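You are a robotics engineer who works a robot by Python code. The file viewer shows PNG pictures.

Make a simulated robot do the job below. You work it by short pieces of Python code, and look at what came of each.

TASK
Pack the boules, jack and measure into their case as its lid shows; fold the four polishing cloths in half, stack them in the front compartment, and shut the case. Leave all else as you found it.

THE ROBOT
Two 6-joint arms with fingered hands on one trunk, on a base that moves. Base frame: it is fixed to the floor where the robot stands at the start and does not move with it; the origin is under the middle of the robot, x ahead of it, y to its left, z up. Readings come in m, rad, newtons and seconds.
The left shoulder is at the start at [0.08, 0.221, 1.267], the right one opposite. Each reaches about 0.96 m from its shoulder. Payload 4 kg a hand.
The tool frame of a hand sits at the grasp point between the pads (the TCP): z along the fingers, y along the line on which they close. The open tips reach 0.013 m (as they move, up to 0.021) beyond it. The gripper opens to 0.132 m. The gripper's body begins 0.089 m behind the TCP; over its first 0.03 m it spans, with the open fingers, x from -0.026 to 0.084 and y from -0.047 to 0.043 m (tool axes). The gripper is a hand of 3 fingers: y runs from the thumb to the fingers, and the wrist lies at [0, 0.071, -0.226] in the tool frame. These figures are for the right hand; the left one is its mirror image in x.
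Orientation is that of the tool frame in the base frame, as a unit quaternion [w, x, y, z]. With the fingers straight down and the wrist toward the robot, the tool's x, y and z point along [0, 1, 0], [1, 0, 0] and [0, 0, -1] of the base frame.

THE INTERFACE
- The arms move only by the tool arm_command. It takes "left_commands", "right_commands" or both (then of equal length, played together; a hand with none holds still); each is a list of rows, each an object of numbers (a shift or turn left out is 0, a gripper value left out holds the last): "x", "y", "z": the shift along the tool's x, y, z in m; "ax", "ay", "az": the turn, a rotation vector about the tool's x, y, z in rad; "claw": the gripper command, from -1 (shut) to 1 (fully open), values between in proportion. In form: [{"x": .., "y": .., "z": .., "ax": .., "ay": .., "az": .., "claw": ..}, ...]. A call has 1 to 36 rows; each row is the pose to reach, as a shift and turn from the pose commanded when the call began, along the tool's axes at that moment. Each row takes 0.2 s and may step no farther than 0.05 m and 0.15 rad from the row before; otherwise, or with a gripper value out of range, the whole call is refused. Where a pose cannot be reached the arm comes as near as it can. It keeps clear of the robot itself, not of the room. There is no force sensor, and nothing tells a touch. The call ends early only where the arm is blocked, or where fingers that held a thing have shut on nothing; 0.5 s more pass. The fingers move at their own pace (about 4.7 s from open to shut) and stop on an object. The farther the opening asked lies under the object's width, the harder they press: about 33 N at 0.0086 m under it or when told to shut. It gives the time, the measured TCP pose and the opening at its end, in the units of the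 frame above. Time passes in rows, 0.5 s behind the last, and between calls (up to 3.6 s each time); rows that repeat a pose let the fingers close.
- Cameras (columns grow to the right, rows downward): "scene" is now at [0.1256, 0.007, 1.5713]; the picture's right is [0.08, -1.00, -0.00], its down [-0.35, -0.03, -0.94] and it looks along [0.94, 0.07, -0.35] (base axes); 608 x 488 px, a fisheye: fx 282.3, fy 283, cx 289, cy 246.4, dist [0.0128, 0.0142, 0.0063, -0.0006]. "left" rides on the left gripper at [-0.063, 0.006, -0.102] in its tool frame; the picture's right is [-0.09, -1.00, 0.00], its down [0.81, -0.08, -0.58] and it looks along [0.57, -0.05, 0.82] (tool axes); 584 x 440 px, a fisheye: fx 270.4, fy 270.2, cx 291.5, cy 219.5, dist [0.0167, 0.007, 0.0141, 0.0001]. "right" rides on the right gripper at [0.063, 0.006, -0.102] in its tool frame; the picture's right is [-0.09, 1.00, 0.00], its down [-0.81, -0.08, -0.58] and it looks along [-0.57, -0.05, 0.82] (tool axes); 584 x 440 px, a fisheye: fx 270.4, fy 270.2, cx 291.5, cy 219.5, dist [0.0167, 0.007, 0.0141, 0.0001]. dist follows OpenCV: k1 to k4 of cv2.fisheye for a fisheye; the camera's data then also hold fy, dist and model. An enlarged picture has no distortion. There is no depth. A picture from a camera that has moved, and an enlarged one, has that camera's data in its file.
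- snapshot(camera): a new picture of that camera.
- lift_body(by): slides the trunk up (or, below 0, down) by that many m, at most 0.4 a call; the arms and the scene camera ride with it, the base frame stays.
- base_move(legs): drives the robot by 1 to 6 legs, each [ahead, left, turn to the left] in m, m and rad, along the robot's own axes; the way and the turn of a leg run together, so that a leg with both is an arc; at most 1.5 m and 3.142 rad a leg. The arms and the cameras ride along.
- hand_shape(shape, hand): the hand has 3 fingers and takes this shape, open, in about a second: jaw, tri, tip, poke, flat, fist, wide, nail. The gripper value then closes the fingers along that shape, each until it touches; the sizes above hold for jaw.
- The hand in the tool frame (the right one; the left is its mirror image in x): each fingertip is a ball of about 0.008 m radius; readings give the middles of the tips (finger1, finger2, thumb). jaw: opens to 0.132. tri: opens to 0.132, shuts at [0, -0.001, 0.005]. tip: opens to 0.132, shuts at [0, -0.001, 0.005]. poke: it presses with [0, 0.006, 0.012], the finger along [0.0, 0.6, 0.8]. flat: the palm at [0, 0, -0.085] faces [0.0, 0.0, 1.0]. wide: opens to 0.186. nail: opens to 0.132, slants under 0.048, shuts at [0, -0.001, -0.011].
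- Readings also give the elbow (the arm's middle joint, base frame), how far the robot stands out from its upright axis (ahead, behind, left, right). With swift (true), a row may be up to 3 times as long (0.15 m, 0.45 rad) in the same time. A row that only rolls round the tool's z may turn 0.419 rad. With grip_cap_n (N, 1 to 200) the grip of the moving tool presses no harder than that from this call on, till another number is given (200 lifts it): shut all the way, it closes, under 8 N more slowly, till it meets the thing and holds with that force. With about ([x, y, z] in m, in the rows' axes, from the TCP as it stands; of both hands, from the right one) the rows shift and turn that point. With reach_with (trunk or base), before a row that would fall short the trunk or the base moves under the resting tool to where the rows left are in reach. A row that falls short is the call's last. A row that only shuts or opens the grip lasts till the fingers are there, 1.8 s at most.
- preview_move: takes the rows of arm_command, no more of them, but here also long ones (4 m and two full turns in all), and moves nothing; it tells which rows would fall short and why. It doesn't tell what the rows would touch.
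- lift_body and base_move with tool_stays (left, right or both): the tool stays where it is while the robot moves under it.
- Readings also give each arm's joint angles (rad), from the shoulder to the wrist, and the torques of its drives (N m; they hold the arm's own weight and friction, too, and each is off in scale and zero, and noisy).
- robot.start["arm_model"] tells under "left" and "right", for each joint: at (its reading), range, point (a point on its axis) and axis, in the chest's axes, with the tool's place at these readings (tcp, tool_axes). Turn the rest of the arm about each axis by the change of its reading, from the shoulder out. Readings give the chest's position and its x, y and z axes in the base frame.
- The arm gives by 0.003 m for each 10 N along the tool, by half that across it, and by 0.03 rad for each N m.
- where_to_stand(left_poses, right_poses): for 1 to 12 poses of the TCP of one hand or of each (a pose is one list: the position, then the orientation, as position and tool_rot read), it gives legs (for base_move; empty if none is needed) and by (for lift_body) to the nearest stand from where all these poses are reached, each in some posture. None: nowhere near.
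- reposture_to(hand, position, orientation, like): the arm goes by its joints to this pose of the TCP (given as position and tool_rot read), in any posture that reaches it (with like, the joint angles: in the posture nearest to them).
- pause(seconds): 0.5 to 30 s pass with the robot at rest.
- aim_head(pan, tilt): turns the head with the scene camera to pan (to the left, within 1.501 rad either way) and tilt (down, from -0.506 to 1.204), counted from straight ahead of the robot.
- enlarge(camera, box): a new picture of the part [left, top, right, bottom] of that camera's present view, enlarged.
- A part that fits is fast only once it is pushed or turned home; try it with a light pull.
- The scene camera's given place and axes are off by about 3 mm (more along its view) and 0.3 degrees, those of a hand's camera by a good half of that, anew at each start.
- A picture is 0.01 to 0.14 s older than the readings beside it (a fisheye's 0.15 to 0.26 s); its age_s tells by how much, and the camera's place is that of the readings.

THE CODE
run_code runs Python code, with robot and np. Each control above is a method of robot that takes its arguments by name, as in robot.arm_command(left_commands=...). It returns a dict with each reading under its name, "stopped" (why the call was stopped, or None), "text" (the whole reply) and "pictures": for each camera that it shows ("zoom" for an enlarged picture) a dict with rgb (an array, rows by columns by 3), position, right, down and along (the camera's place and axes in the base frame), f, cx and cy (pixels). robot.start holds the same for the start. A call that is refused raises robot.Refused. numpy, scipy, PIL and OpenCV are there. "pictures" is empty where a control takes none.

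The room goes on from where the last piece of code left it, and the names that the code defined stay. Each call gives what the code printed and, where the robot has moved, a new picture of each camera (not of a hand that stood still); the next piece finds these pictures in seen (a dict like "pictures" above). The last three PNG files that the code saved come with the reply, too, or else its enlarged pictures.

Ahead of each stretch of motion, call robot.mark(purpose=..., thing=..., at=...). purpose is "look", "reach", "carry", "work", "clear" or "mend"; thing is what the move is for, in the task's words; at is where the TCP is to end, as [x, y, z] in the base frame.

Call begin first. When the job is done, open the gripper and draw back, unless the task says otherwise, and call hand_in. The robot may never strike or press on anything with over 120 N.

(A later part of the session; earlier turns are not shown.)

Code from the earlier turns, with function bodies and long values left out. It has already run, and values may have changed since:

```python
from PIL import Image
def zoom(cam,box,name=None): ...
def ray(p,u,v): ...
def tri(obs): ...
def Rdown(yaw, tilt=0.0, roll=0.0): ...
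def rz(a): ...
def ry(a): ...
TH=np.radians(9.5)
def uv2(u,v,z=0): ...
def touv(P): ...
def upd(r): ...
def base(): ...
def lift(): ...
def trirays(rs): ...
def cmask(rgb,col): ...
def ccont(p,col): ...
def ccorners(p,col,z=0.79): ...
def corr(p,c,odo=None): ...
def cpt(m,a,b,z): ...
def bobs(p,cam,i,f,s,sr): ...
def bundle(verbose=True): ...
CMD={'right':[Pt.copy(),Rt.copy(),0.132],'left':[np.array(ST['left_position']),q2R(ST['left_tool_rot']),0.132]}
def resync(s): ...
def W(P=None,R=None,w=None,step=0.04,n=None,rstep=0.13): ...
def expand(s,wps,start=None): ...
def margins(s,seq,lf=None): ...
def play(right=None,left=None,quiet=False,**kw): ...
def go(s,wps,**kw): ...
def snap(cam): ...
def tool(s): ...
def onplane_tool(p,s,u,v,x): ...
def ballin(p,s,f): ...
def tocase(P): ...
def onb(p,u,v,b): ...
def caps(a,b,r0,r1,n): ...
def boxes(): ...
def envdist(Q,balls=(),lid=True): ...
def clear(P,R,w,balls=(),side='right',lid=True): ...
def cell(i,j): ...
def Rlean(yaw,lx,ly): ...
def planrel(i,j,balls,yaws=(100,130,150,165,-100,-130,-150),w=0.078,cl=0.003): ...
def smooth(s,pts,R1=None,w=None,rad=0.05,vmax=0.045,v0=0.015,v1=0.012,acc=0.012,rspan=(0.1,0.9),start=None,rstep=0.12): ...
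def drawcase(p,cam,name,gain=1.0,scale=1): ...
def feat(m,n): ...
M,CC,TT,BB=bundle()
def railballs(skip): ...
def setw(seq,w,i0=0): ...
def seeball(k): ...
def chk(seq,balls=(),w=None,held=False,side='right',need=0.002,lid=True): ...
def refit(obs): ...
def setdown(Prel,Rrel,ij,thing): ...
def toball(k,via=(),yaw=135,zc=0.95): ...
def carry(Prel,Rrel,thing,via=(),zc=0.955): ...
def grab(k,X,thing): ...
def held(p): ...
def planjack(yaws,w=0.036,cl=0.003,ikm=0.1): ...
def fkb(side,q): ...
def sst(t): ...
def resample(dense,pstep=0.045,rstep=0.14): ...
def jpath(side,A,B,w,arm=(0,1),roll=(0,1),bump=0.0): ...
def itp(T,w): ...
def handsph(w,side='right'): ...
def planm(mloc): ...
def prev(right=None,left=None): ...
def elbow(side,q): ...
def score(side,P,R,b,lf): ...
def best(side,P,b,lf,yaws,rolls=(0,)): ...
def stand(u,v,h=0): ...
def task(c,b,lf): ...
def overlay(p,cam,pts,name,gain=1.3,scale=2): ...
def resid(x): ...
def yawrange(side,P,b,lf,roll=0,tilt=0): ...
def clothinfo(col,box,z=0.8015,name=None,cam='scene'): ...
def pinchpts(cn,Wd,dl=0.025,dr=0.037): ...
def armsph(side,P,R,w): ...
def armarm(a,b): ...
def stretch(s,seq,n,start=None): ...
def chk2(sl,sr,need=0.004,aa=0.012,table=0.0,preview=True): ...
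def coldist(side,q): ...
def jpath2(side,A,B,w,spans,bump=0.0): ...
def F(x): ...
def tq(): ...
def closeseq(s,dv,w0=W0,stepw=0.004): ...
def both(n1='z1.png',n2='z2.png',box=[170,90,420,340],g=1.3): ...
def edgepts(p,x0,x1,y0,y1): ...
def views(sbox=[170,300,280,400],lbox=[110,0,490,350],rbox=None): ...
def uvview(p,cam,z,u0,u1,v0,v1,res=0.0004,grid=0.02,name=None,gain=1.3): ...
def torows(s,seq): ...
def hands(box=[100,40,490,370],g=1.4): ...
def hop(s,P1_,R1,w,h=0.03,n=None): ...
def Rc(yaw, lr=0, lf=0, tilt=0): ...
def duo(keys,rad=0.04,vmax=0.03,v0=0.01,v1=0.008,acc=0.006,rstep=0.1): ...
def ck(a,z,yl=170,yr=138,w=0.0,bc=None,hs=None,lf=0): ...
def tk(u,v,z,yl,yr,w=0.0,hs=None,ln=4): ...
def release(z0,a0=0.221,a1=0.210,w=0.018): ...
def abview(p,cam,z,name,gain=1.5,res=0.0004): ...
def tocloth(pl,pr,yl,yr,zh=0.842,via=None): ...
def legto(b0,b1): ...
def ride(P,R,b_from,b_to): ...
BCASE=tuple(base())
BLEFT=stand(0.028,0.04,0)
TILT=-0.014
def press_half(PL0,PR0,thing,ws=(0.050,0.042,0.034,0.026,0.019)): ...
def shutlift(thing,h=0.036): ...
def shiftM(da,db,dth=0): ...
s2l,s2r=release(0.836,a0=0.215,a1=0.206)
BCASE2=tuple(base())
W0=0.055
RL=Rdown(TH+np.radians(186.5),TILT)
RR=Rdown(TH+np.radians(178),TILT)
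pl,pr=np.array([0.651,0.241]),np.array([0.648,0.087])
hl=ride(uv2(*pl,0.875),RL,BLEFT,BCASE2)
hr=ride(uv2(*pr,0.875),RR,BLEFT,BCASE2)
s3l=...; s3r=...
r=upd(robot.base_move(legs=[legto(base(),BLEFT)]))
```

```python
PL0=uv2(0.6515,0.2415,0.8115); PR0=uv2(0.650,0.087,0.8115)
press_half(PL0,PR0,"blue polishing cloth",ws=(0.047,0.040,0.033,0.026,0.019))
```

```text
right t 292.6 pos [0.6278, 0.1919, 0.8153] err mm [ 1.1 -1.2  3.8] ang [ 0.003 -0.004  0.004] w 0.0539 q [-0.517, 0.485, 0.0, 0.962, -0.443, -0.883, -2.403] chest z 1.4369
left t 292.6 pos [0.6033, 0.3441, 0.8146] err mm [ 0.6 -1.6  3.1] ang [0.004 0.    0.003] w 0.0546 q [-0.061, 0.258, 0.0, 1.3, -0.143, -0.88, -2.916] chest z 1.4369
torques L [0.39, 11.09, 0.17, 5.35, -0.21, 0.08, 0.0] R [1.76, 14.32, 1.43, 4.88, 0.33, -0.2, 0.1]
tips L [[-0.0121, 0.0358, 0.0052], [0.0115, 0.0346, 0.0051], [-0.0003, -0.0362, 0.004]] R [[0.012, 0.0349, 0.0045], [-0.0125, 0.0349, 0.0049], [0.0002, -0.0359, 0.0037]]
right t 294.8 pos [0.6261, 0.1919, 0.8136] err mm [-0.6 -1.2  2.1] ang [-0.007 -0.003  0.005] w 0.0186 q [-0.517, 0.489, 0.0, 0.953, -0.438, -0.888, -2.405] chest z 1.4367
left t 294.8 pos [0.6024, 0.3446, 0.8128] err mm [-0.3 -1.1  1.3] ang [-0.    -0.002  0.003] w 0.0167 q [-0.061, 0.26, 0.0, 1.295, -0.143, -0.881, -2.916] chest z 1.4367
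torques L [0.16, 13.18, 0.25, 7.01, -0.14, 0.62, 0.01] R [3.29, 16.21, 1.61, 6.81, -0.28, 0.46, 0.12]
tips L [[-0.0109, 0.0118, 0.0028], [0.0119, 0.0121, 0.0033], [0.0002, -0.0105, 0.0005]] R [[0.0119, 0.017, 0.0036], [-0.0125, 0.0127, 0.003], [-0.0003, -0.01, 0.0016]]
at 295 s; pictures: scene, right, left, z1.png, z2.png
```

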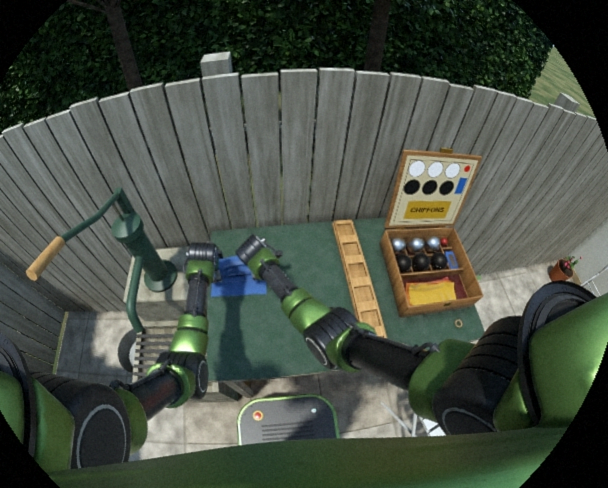

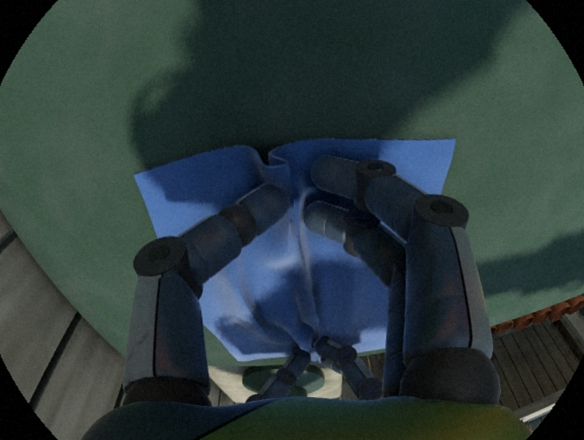

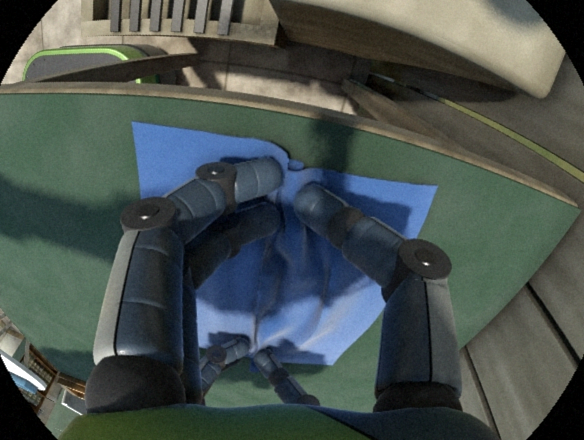

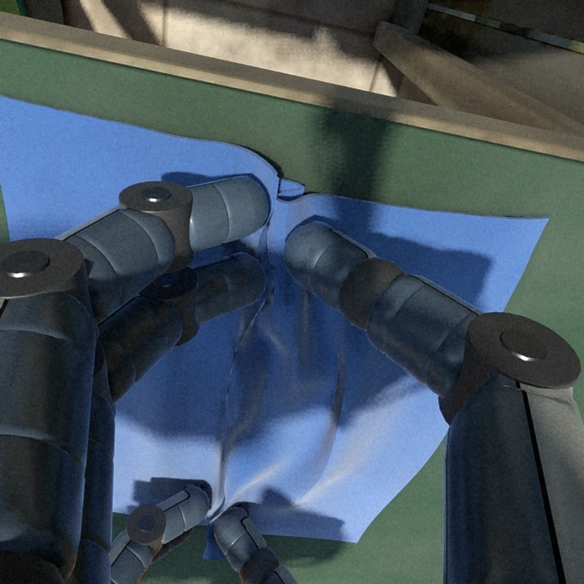

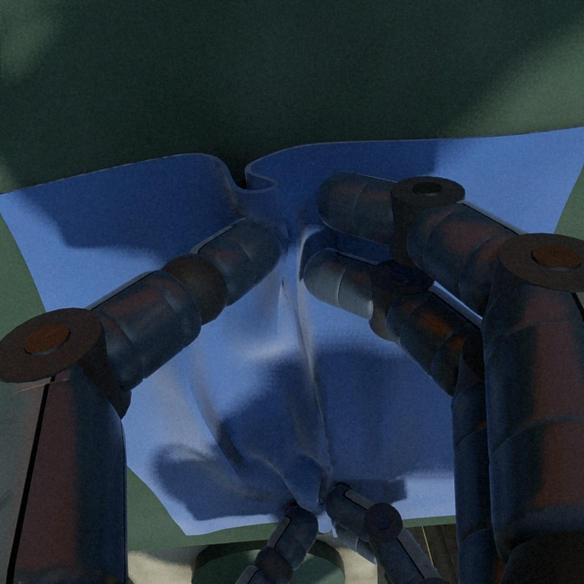

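```python
Image.fromarray(np.clip(zoom('left',[235,130,355,250])['rgb']*2.2,0,255).astype(np.uint8)).save('z1.png')
Image.fromarray(np.clip(zoom('right',[235,130,355,250])['rgb']*2.8,0,255).astype(np.uint8)).save('z2.png')
a=np.clip(zoom('left',[215,310,295,390])['rgb']*2.0,0,255).astype(np.uint8); b=np.clip(zoom('right',[275,305,355,385])['rgb']*2.6,0,255).astype(np.uint8)
Image.fromarray(np.hstack([a,b])).save('z3.png')
```

```text
at 295 s; pictures: z1.png, z2.png, z3.png
```

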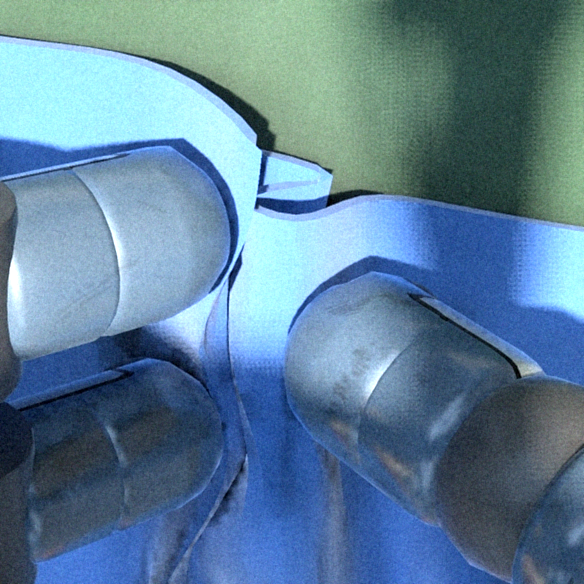

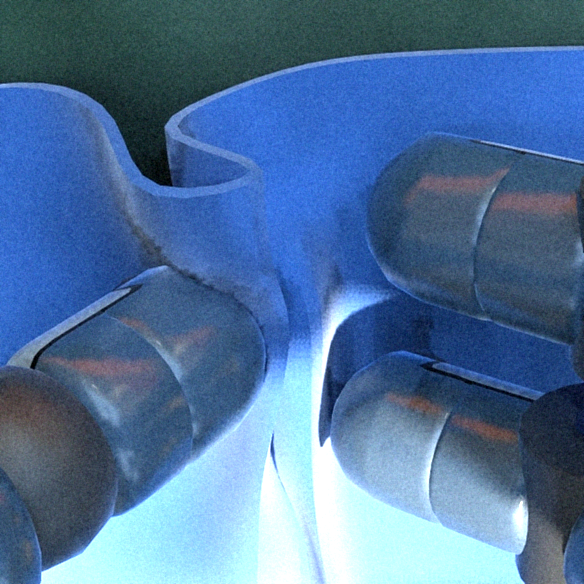

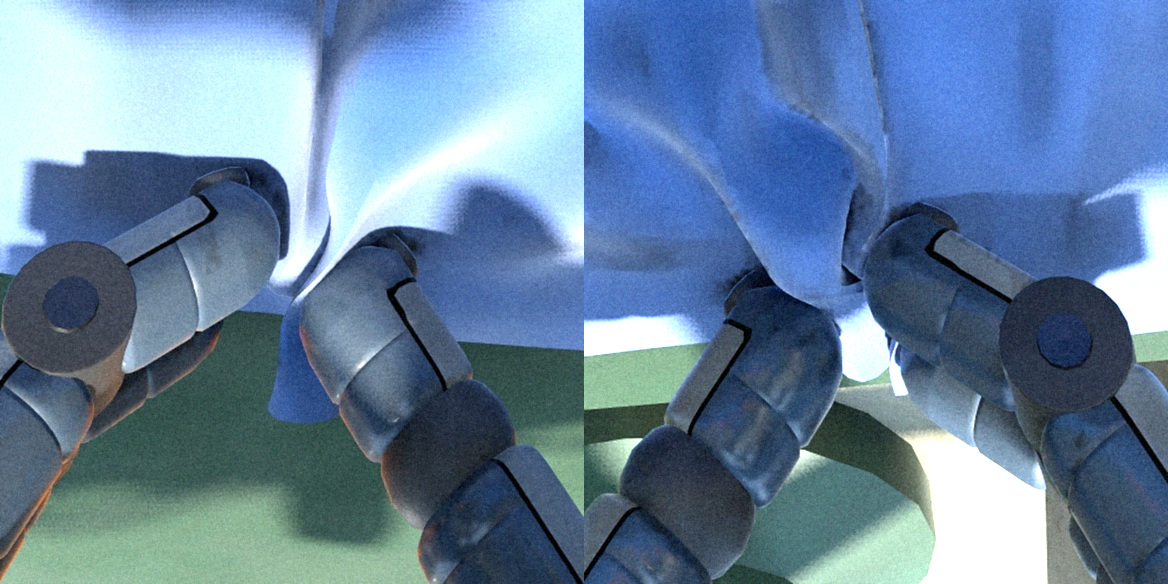

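```python
shutlift("blue polishing cloth")
```

```text
right t 296.5 pos [0.6262, 0.1919, 0.8132] err mm [-0.5 -1.2  1.7] ang [-0.006 -0.001  0.005] w 0.0093 q [-0.517, 0.487, 0.0, 0.951, -0.44, -0.885, -2.403] chest z 1.4367
left t 296.5 pos [0.6026, 0.3439, 0.8135] err mm [-0.1 -1.8  2. ] ang [-0.     0.001  0.005] w 0.0073 q [-0.061, 0.26, 0.0, 1.295, -0.141, -0.883, -2.918] chest z 1.4367
torques L [0.24, 12.73, 0.15, 6.34, -0.06, 0.76, -0.01] R [3.57, 16.03, 1.6, 7.12, -0.16, 0.35, 0.04]
tips L [[-0.0117, 0.008, 0.0033], [0.0123, 0.0084, 0.0047], [-0.0001, -0.0056, 0.001]] R [[0.0124, 0.0096, 0.0032], [-0.0123, 0.0084, 0.0034], [0.0007, -0.0057, 0.0016]]
right t 298.2 pos [0.6268, 0.1918, 0.8474] err mm [ 0.1 -1.3 -0.1] ang [-0.003 -0.004  0.004] w 0.0057 q [-0.517, 0.459, 0.0, 1.1, -0.405, -0.991, -2.464] chest z 1.4367
left t 298.2 pos [0.6029, 0.3446, 0.8478] err mm [ 0.2 -1.1  0.3] ang [-0.     0.001  0.003] w 0.0042 q [-0.061, 0.25, 0.0, 1.414, -0.131, -0.986, -2.936] chest z 1.4367
torques L [0.18, 13.51, 0.18, 7.77, -0.05, 0.39, -0.01] R [2.12, 17.88, 1.39, 8.3, 0.13, 0.01, 0.05]
tips L [[-0.0124, 0.0061, 0.0027], [0.0116, 0.0074, 0.0035], [-0.0002, -0.0049, 0.0005]] R [[0.0117, 0.0078, 0.0036], [-0.0126, 0.0079, 0.0038], [0.0007, -0.0057, 0.0016]]
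at 300 s; pictures: scene, right, left, z1.png, z2.png
```

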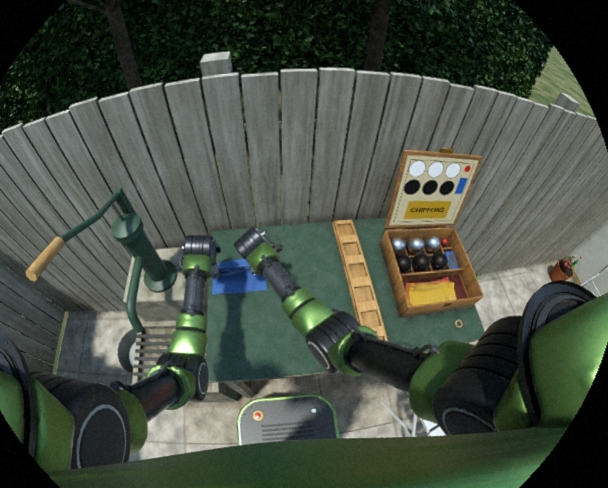

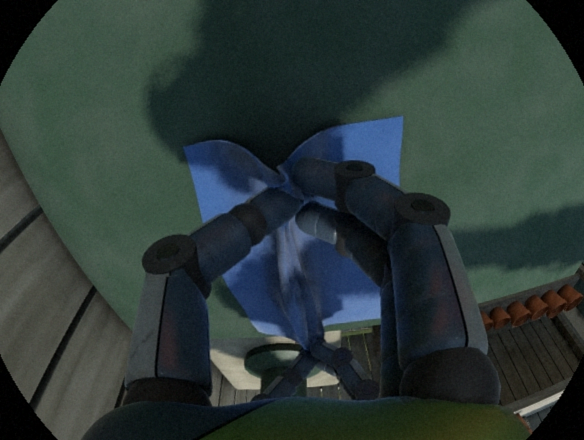

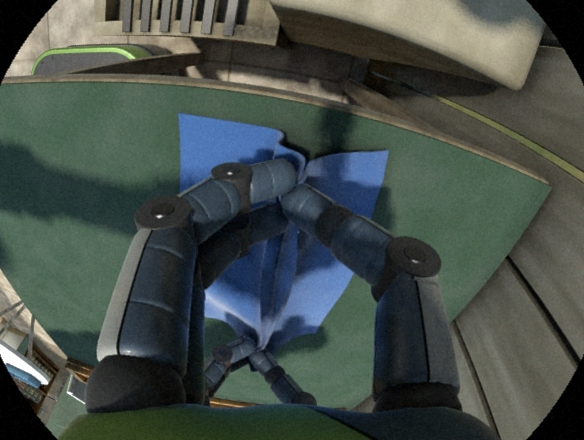

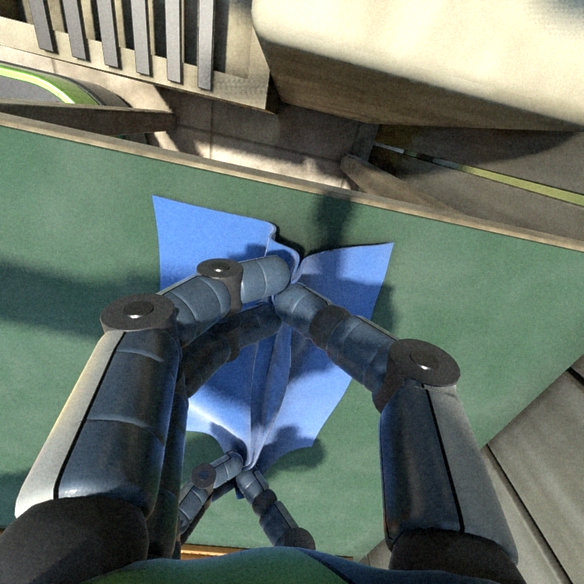

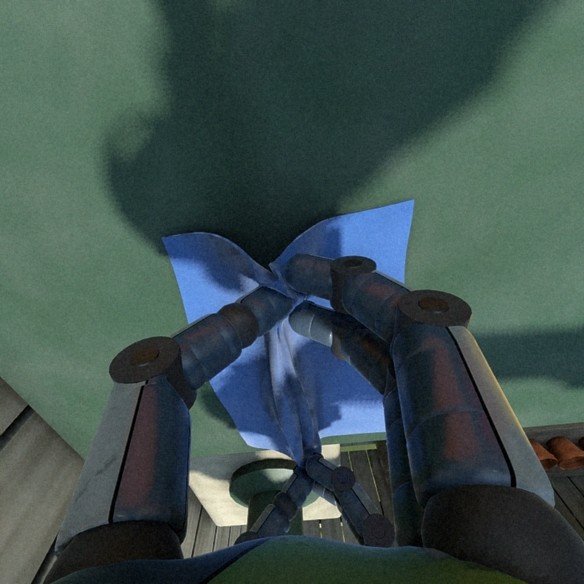

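```python
uvview(snap('left'),'l',0.8015,0.54,0.76,0.03,0.30,name='z1.png',gain=1.6); uvview(snap('right'),'r',0.8015,0.54,0.76,0.03,0.30,name='z2.png',gain=2.0)
Image.fromarray(np.clip(zoom('left',[170,90,400,280])['rgb']*1.7,0,255).astype(np.uint8)).save('z3.png')
```

```text
at 300 s; pictures: z1.png, z2.png, z3.png
```

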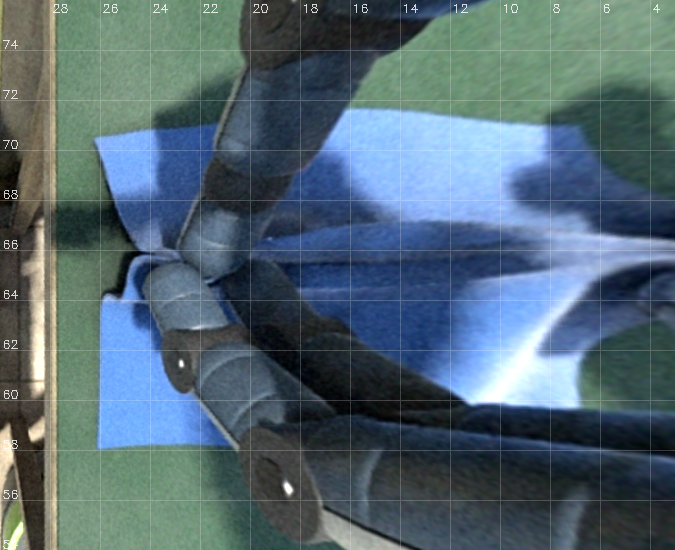

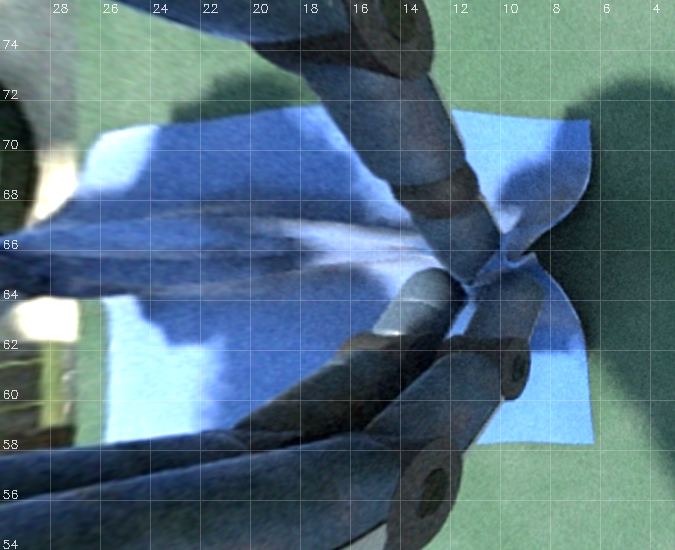

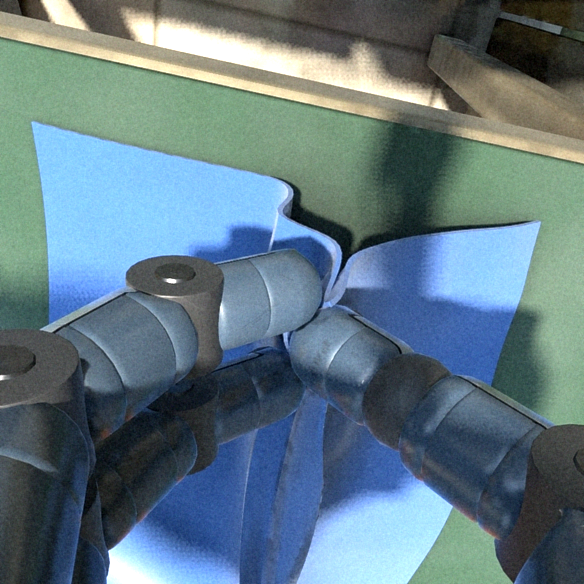

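```python
p=corr(zoom('left',[170,90,400,280]),CC['l'])
def onv(p,x,y,v):
    d=ray(p,x,y); n=rz(TH)[:,1]; o=np.array(p['position']); 
    if isinstance(d,tuple): d=d[1]
    return touv(o+d*(v-o@n)/(d@n))
near=[(33,122),(120,142),(200,160),(275,178),(290,190),(290,205),(283,215),(300,225),(325,238),(340,255),(338,280),(330,305)]
far=[(330,305),(342,290),(345,265),(365,248),(430,235),(540,221)]
for v in(0.259,0.262,0.265):
    A=np.array([onv(p,x,y,v) for x,y in near]); B=np.array([onv(p,x,y,v) for x,y in far])
    print(v,'near',np.linalg.norm(np.diff(A,axis=0),axis=1).sum().round(4),'far',np.linalg.norm(np.diff(B,axis=0),axis=1).sum().round(4))
print(A.round(3),B.round(3))
Image.fromarray(np.clip(zoom('right',[170,90,420,280])['rgb']*2.4,0,255).astype(np.uint8)).save('z1.png')
```

```text
0.259 near 0.1283 far 0.0982
0.262 near 0.1195 far 0.0915
0.265 near 0.1106 far 0.0847
[[0.587 0.265 0.816]
 [0.605 0.265 0.817]
 [0.622 0.265 0.818]
 [0.638 0.265 0.82 ]
 [0.642 0.265 0.826]
 [0.642 0.265 0.835]
 [0.641 0.265 0.841]
 [0.644 0.265 0.845]
 [0.649 0.265 0.849]
 [0.652 0.265 0.855]
 [0.651 0.265 0.865]
 [0.65  0.265 0.874]] [[0.65  0.265 0.874]
 [0.651 0.265 0.868]
 [0.652 0.265 0.859]
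 [0.656 0.265 0.85 ]
 [0.67  0.265 0.836]
 [0.701 0.265 0.811]]
at 300 s; pictures: z1.png
```

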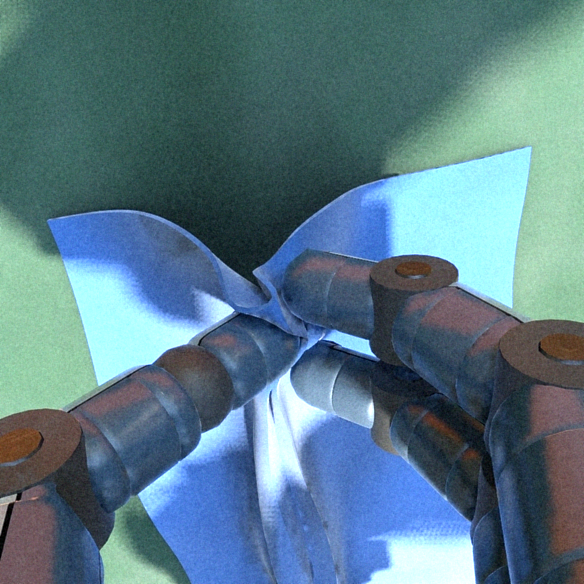

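```python
HS=0.0772
sl,sr=duo([tk(0.650,0.163,0.905,186.5,177,ln=1),tk(0.62,0.155,0.94,186,175,ln=3),tk(0.45,0.13,0.942,184,172,ln=3)],vmax=0.03,v0=0.008,v1=0.008,acc=0.005)
chk2(sl,sr)
robot.mark(purpose="carry", thing="blue polishing cloth", at=ck(0.213,0.842)[1].tolist())
r=play(left=sl,right=sr)
r=upd(robot.base_move(legs=[legto(base(),BCASE)])); print(r['stopped'],base(),BCASE,lift(),r['left_grip_width'],r['right_grip_width']); resync('left'); resync('right')
print(touv(CMD['left'][0]),touv(CMD['right'][0]))
drawcase(zoom('scene',[300,230,420,330]),'s','z3.png',gain=1.2)
hands([200,60,400,360],1.8)
```

```text
rows 13  min clearance 0.5683 (row 12.0)  ik margin 0.04
rows 13  min clearance 0.3717 (row 12.0)  ik margin 0.49
arm-arm 0.036 (row 0) lowest 0.8445
right t 304.0 pos [0.4352, 0.1252, 0.9421] err mm [ 0.1 -1.1  0.1] ang [-0.002 -0.001 -0.003] w 0.0057 q [-0.703, -0.028, 0.0, 2.028, -0.463, -1.477, -2.367] chest z 1.4367
left t 304.0 pos [0.4095, 0.2775, 0.9421] err mm [-0.1 -1.1  0.1] ang [-0.002 -0.002 -0.004] w 0.0042 q [-0.182, -0.246, 0.0, 2.236, -0.129, -1.306, -2.876] chest z 1.4367
None [0.0665, -0.168, 0.018] (0.062, -0.1697, 0.024) 0.16980000000000017 0.0042 0.0057
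[ 0.4756 -0.0731  0.9423] [ 0.4544 -0.2259  0.9421]
at 306 s; pictures: scene, right, left, z3.png, z1.png, z2.png
```

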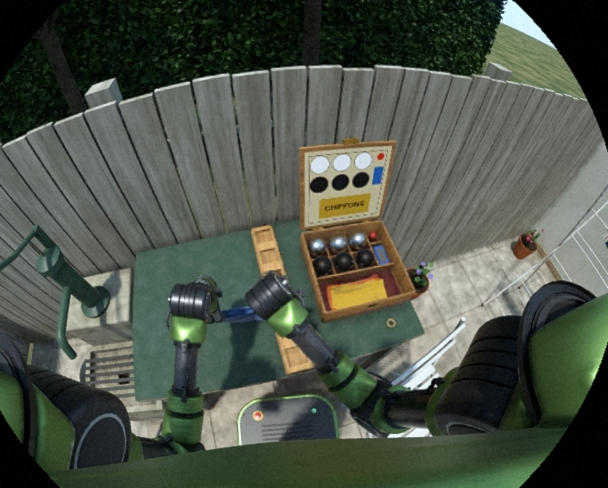

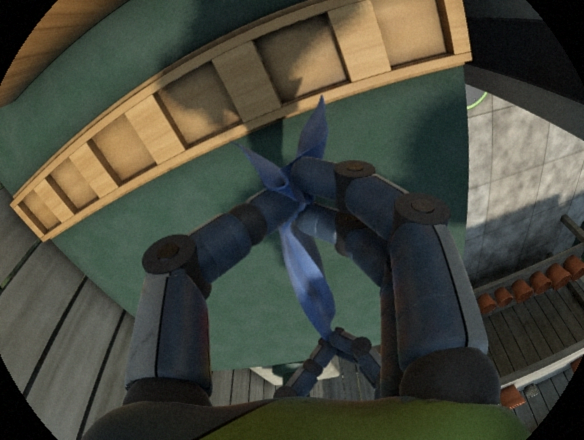

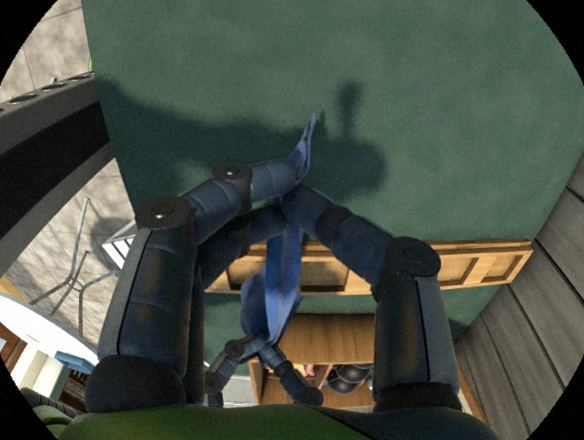

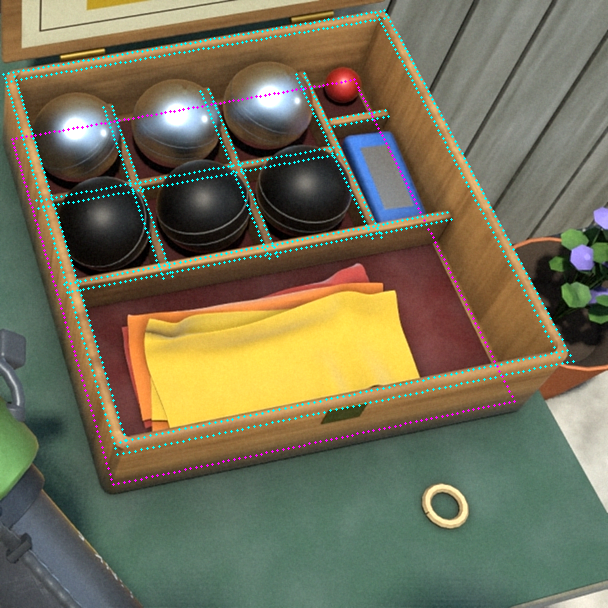

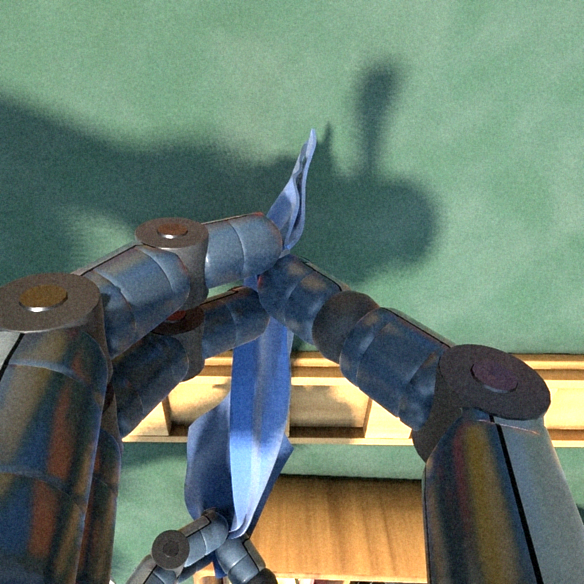

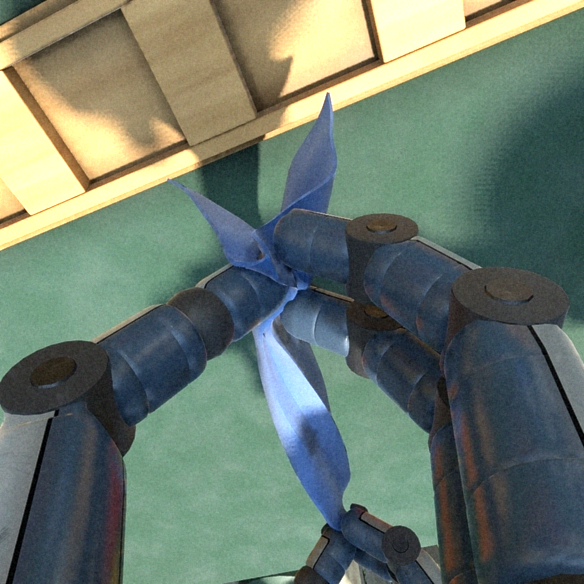

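```python
shiftM(-0.0005,-0.003)
BC=0.141
k1=[tk(0.385,-0.28,0.936,176,150,ln=6), ck(0.355,0.930,170,129)]
s1l,s1r=duo(k1,vmax=0.033,v0=0.01,v1=0.008,acc=0.006)
old={s:list(CMD[s]) for s in CMD}; CMD['left']=list(s1l[-1]); CMD['right']=list(s1r[-1])
s2l,s2r=duo([ck(0.283,0.915,170,136),ck(0.258,0.876,170,139),ck(0.238,0.856,170,141),ck(0.211,0.843,170,142)],vmax=0.014,v0=0.006,v1=0.005,acc=0.003)
CMD.update(old); print(len(s1l),len(s2l))
chk2(s1l+s2l,s1r+s2r,need=0.002)
robot.mark(purpose="carry", thing="blue polishing cloth", at=s2r[-1][0].tolist())
r=play(left=s1l+s2l,right=s1r+s2r); tq()
abview(snap('right'),'r',0.822,'z1.png',gain=2.4); abview(snap('left'),'l',0.822,'z2.png',gain=2.4)
a=np.clip(zoom('right',[220,40,490,310])['rgb']*2.6,0,255).astype(np.uint8); b=np.clip(zoom('left',[110,90,380,360])['rgb']*2.2,0,255).astype(np.uint8)
Image.fromarray(np.hstack([a,b])).save('z3.png')
```

```text
16 15
rows 31  min clearance 0.0118 (row 23.5)  ik margin 0.17
rows 31  min clearance 0.0093 (row 21.5)  ik margin 0.09
arm-arm 0.023 (row 15) lowest 0.8282
right t 313.6 pos [0.6047, -0.5129, 0.8438] err mm [0.4 0.6 0.8] ang [ 0.001 -0.001 -0.002] w 0.0057 q [0.326, 0.084, 0.0, 1.621, -0.03, -1.08, -2.902] chest z 1.4367
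left t 313.6 pos [0.585, -0.36, 0.8437] err mm [0.7 0.4 0.7] ang [ 0.004  0.005 -0.004] w 0.0042 q [-0.829, 0.421, 0.0, 1.134, -0.503, -0.984, -2.129] chest z 1.4367
torques L [0.06, 16.01, 0.2, 7.5, -0.35, 0.35, 0.02] R [2.16, 11.46, 1.45, 7.96, 0.37, 0.08, 0.11]
tips L [[-0.0124, 0.0061, 0.0027], [0.0116, 0.0074, 0.0035], [-0.0002, -0.0049, 0.0005]] R [[0.0117, 0.0078, 0.0036], [-0.0126, 0.0079, 0.0038], [0.0007, -0.0057, 0.0016]]
at 314 s; pictures: scene, right, left, z1.png, z2.png, z3.png
```

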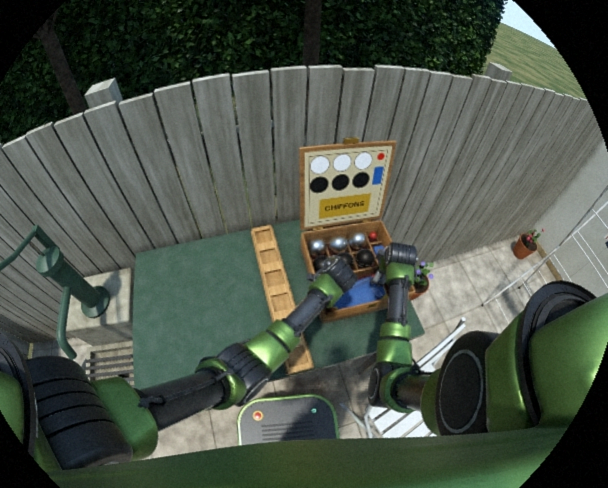

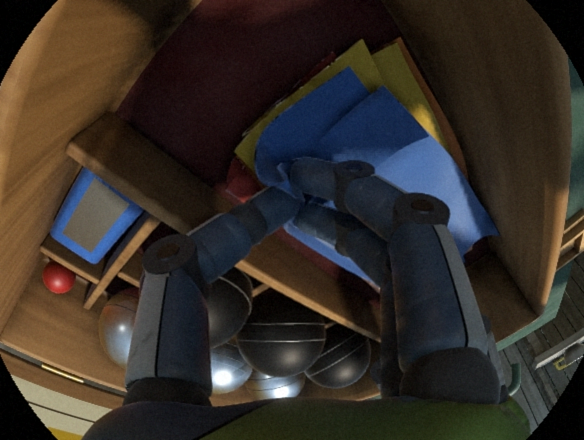

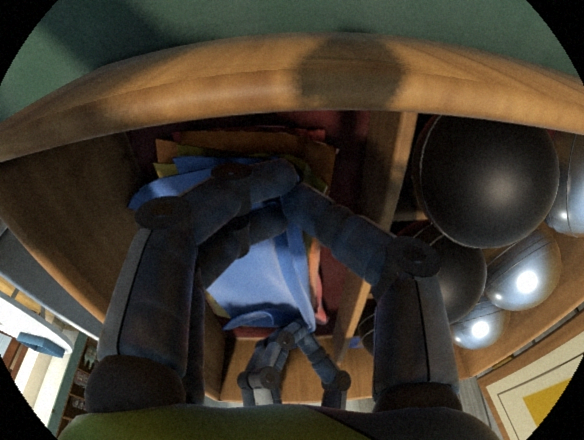

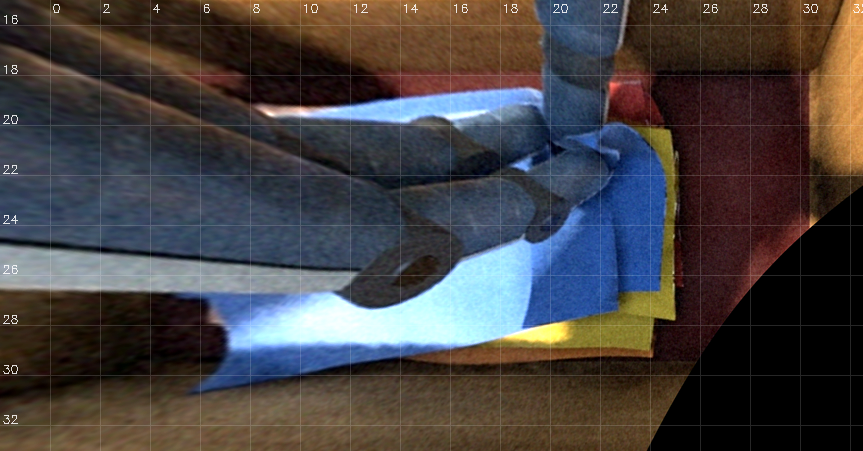

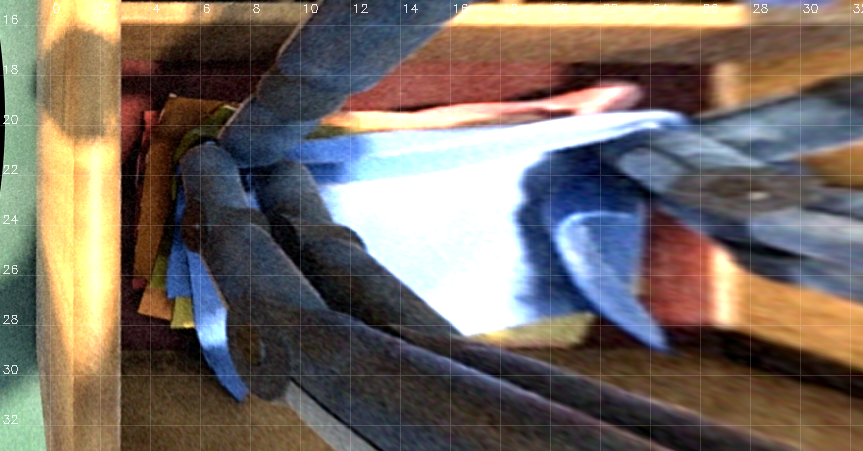

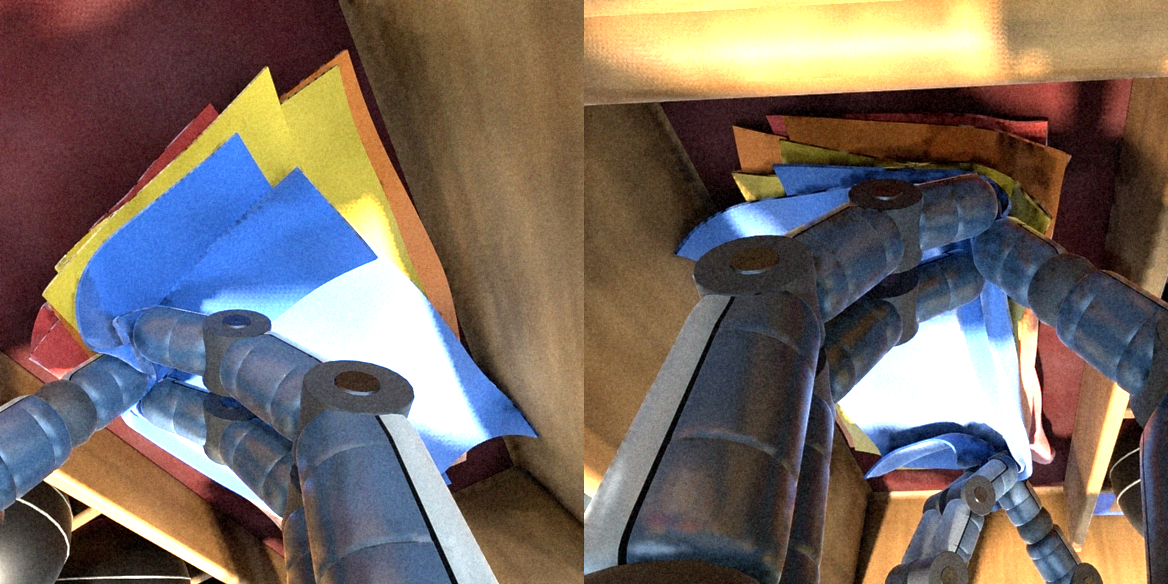

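```python
s2l,s2r=release(0.842,a0=0.211,a1=0.203)
chk2(s2l,s2r,need=0.001)
robot.mark(purpose="clear", thing="blue polishing cloth", at=s2r[-1][0].tolist())
r=play(left=s2l,right=s2r)
abview(snap('right'),'r',0.825,'z1.png',gain=1.8); abview(snap('left'),'l',0.825,'z2.png',gain=1.8)
ZL=zoom('left',[150,50,390,290]); ZR=zoom('right',[210,10,460,260]); ZS=zoom('scene',[320,255,400,335])
Image.fromarray(np.hstack([np.clip(z['rgb'][:584,:584]*g,0,255).astype(np.uint8) for z,g in((ZL,1.7),(ZR,2.0),(ZS,1.3))])).save('z3.png')
```

```text
rows 8  min clearance 0.0072 (row 1.0)  ik margin 0.77
rows 8  min clearance 0.0095 (row 1.0)  ik margin 0.10
arm-arm 0.047 (row 7) lowest 0.8270
right t 315.8 pos [0.5936, -0.5149, 0.9156] err mm [0.2 0.  0.6] ang [ 0.004 -0.003  0.002] w 0.0178 q [0.326, 0.086, 0.0, 1.833, -0.073, -1.304, -2.84] chest z 1.4367
left t 315.8 pos [0.5741, -0.3611, 0.916] err mm [0.7 0.7 1. ] ang [ 0.004  0.005 -0.004] w 0.0186 q [-0.846, 0.396, 0.0, 1.382, -0.457, -1.19, -2.231] chest z 1.4367
at 316 s; pictures: scene, right, left, z1.png, z2.png, z3.png
```

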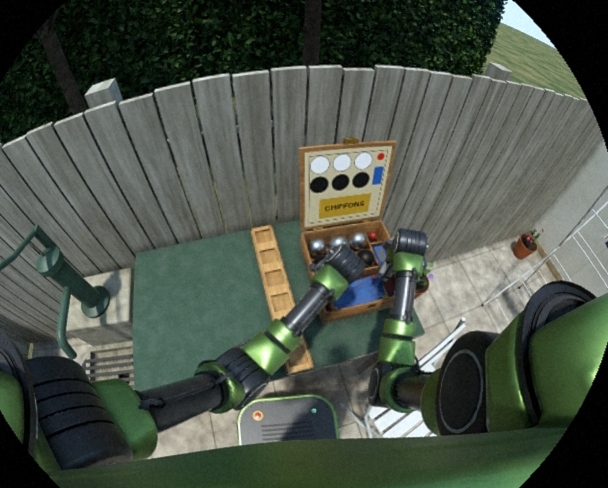

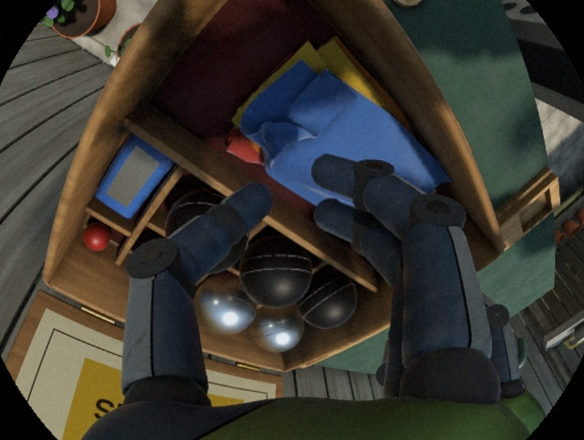

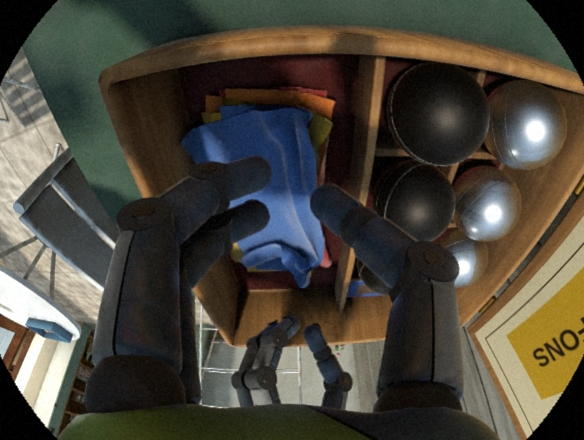

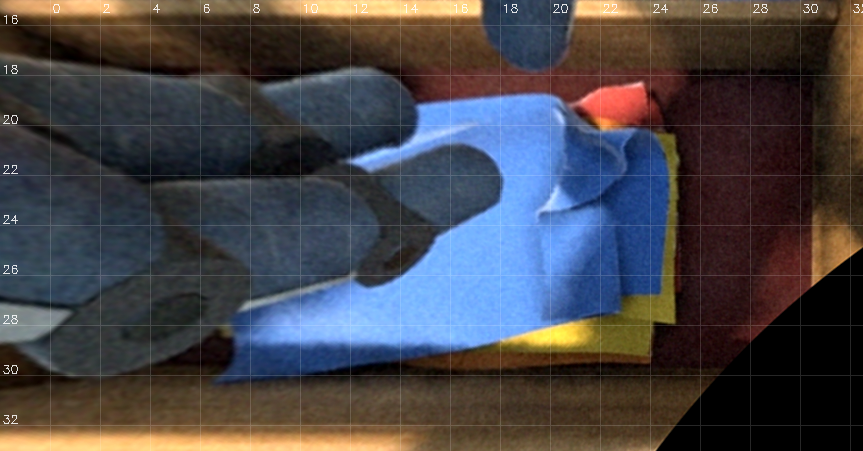

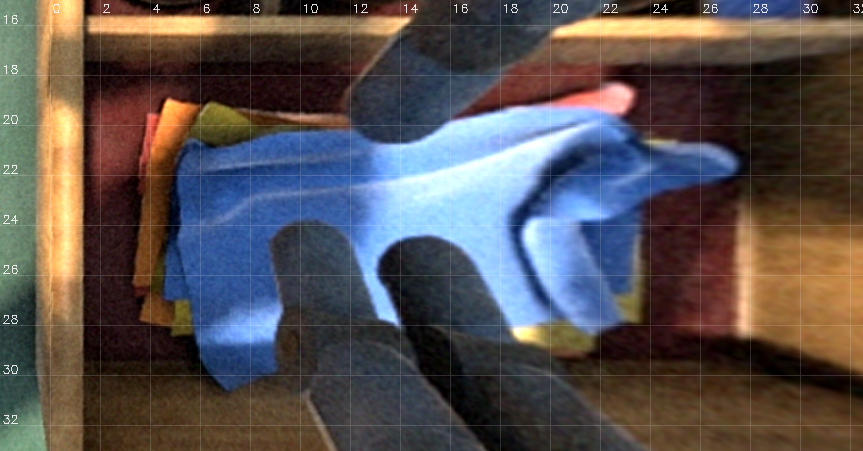

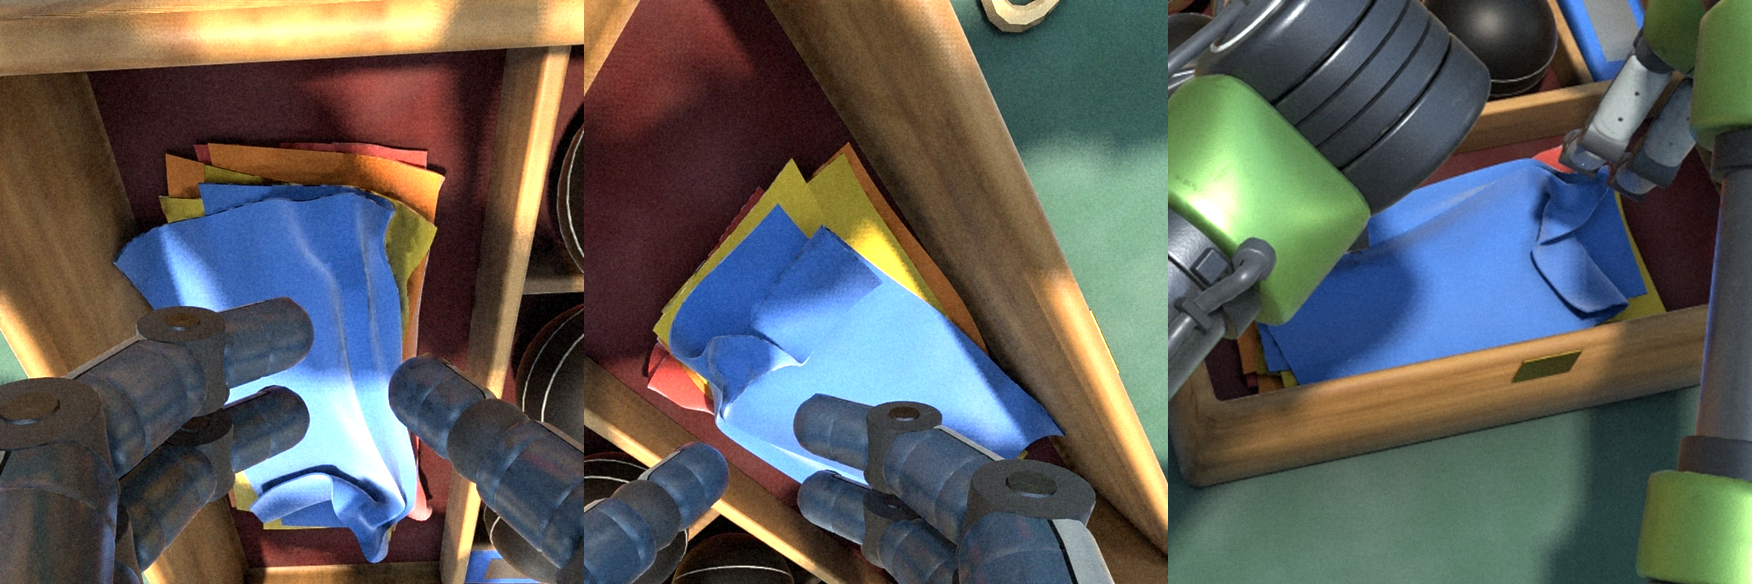

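```python
ZR2=zoom('right',[225,50,375,200]); ZS2=zoom('scene',[360,270,395,305]); ZL2=zoom('left',[170,80,340,250]); ZL3=zoom('left',[230,210,340,300])
Image.fromarray(np.hstack([np.clip(z['rgb'][:584,:584]*g,0,255).astype(np.uint8) for z,g in((ZR2,2.0),(ZS2,1.3))])).save('z1.png')
Image.fromarray(np.clip(ZL2['rgb']*1.9,0,255).astype(np.uint8)).save('z2.png')
Image.fromarray(np.clip(ZL3['rgb']*1.4,0,255).astype(np.uint8)).save('z3.png')
```

```text
at 316 s; pictures: z1.png, z2.png, z3.png
```

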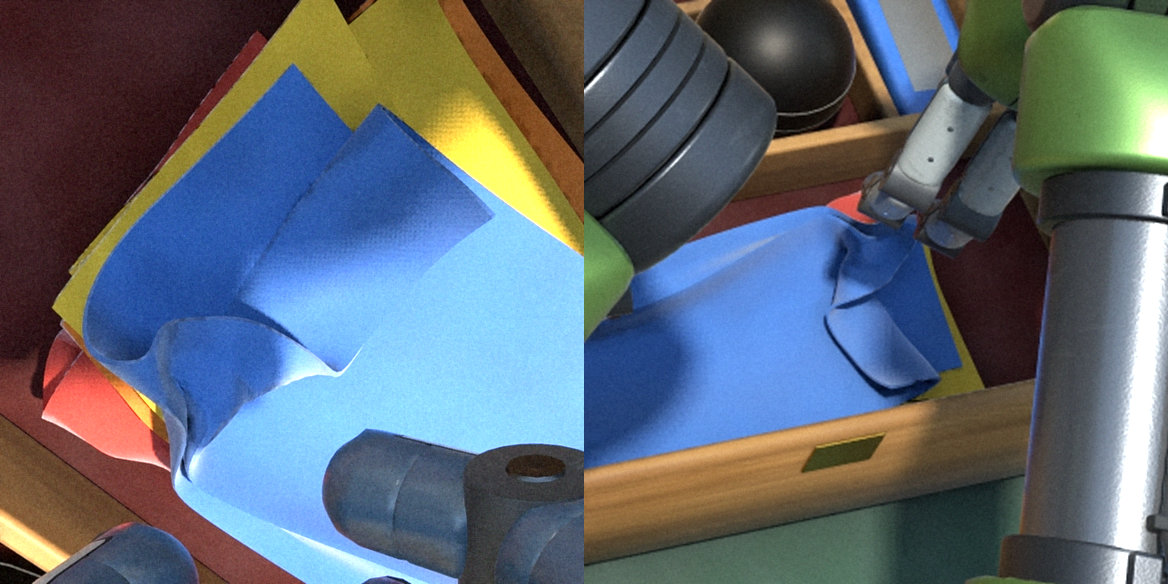

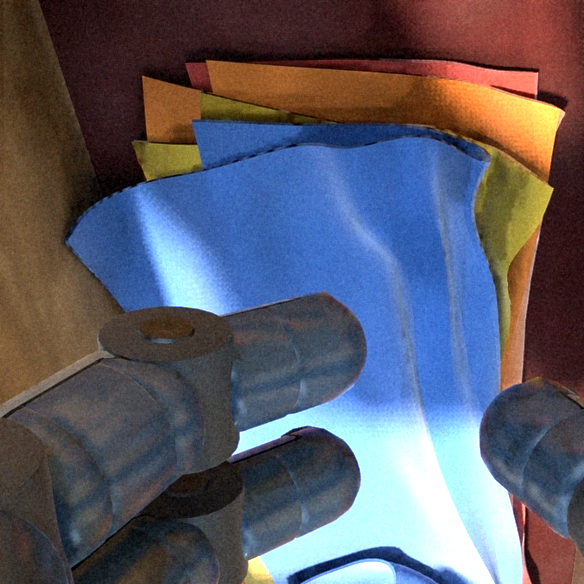

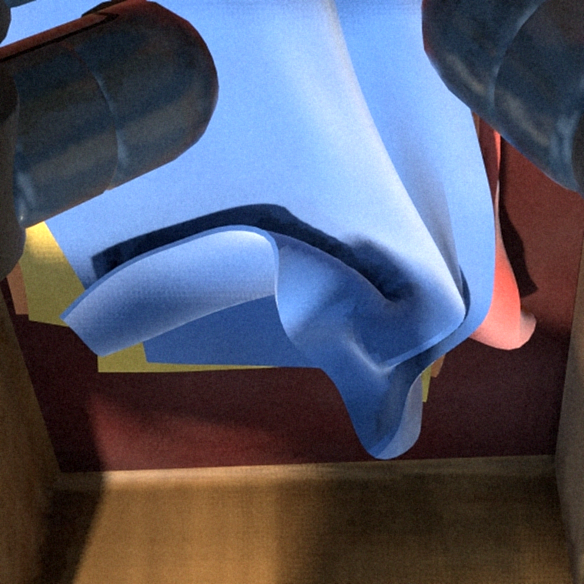

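```python
cR=corr(ZR2,CC['r']); cS=corr(ZS2,CC['s']); cL=corr(ZL3,CC['l']); cL2=corr(ZL2,CC['l']); cR1=corr(ZR,CC['r']); cS1=corr(ZS,CC['s'])
for n,ob in dict(ear=[(cR,493,215),(cL,62,320)],crease=[(cR,380,105),(cL,100,355)],botR=[(cR,293,65),(cL,147,361)],hi=[(cR,343,374),(cL,265,232)],top=[(cR,175,320),(cL,390,457)],fold=[(cR,178,487),(cL,467,315)],
   ear3=[(cR,493,215),(cL,62,320),(cS,304,389)],botR3=[(cR,293,65),(cL,147,361),(cS,377,367)],topL=[(cL2,67,243),(cR1,480,436)],botL=[(cL2,193,121),(cS1,1266-1168,366)]).items():
    X,e=tri(ob); print(n,np.round(tocase(X),4),e)
print(tocase(CMD['left'][0]),tocase(CMD['right'][0]))
```

```text
ear [0.2781 0.2013 0.8376] [0.0006, 0.0006]
crease [0.2754 0.2277 0.8269] [0.001, 0.001]
botR [0.2682 0.2422 0.8183] [0.0007, 0.0007]
hi [0.2367 0.193  0.8244] [0.0014, 0.0014]
top [0.2198 0.2352 0.8486] [0.005, 0.005]
fold [0.1966 0.2067 0.837 ] [0.0019, 0.0019]
ear3 [0.2782 0.201  0.8373] [0.0007, 0.0006, 0.0006]
botR3 [0.2682 0.2423 0.8183] [0.0007, 0.0006, 0.0001]
topL [0.3025 0.0692 0.8303] [0.0009, 0.0009]
botL [0.2688 0.0453 0.8267] [0.0004, 0.0004]
[0.222  0.0638 0.915 ] [0.222  0.2182 0.915 ]
at 316 s; pictures: none, as the robot has not moved
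```

```python
RLs=Rc(170,-8,0)
A=cpt(M,0.245,0.078,0.8365); B=cpt(M,0.217,0.069,0.8365)
s1=smooth('left',[cpt(M,0.240,0.076,0.870),A],RLs,w=0.0,vmax=0.02,v0=0.01,v1=0.004,acc=0.004,rad=0.02)
s2=smooth('left',[B],RLs,w=0.0,vmax=0.006,v0=0.003,v1=0.003,acc=0.002,start=s1[-1])
chk2(s1+s2,[tuple(CMD['right'])],need=0.002)
robot.mark(purpose="mend", thing="blue polishing cloth", at=B.tolist())
r=play(left=s1+s2); tq()
abview(snap('right'),'r',0.825,'z1.png',gain=1.8); abview(snap('left'),'l',0.825,'z2.png',gain=2.4)
Image.fromarray(np.clip(zoom('left',[110,70,380,340])['rgb']*2.2,0,255).astype(np.uint8)).save('z3.png')
```

```text
rows 13  min clearance 0.0096 (row 6.0)  ik margin 0.80
rows 13  min clearance 0.0573 (row 0.0)  ik margin 0.16
arm-arm 0.033 (row 3) lowest 0.8217
left t 318.8 pos [0.5794, -0.365, 0.8374] err mm [0.4 1.4 0.9] ang [ 0.004  0.005 -0.004] w 0.0 q [-0.843, 0.422, 0.0, 1.112, -0.515, -0.976, -2.105] chest z 1.4367
torques L [0.61, 16.44, 0.16, 7.23, -0.32, 0.45, 0.01] R [1.77, 10.62, 1.39, 8.42, 0.29, 0.21, 0.22]
tips L [[-0.0123, 0.0024, 0.0036], [0.0121, 0.0014, 0.0051], [-0.0007, -0.0045, 0.003]] R [[0.0122, 0.0173, 0.0046], [-0.0121, 0.017, 0.0045], [0.0003, -0.0179, 0.0034]]
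at 319 s; pictures: scene, left, z1.png, z2.png, z3.png
```

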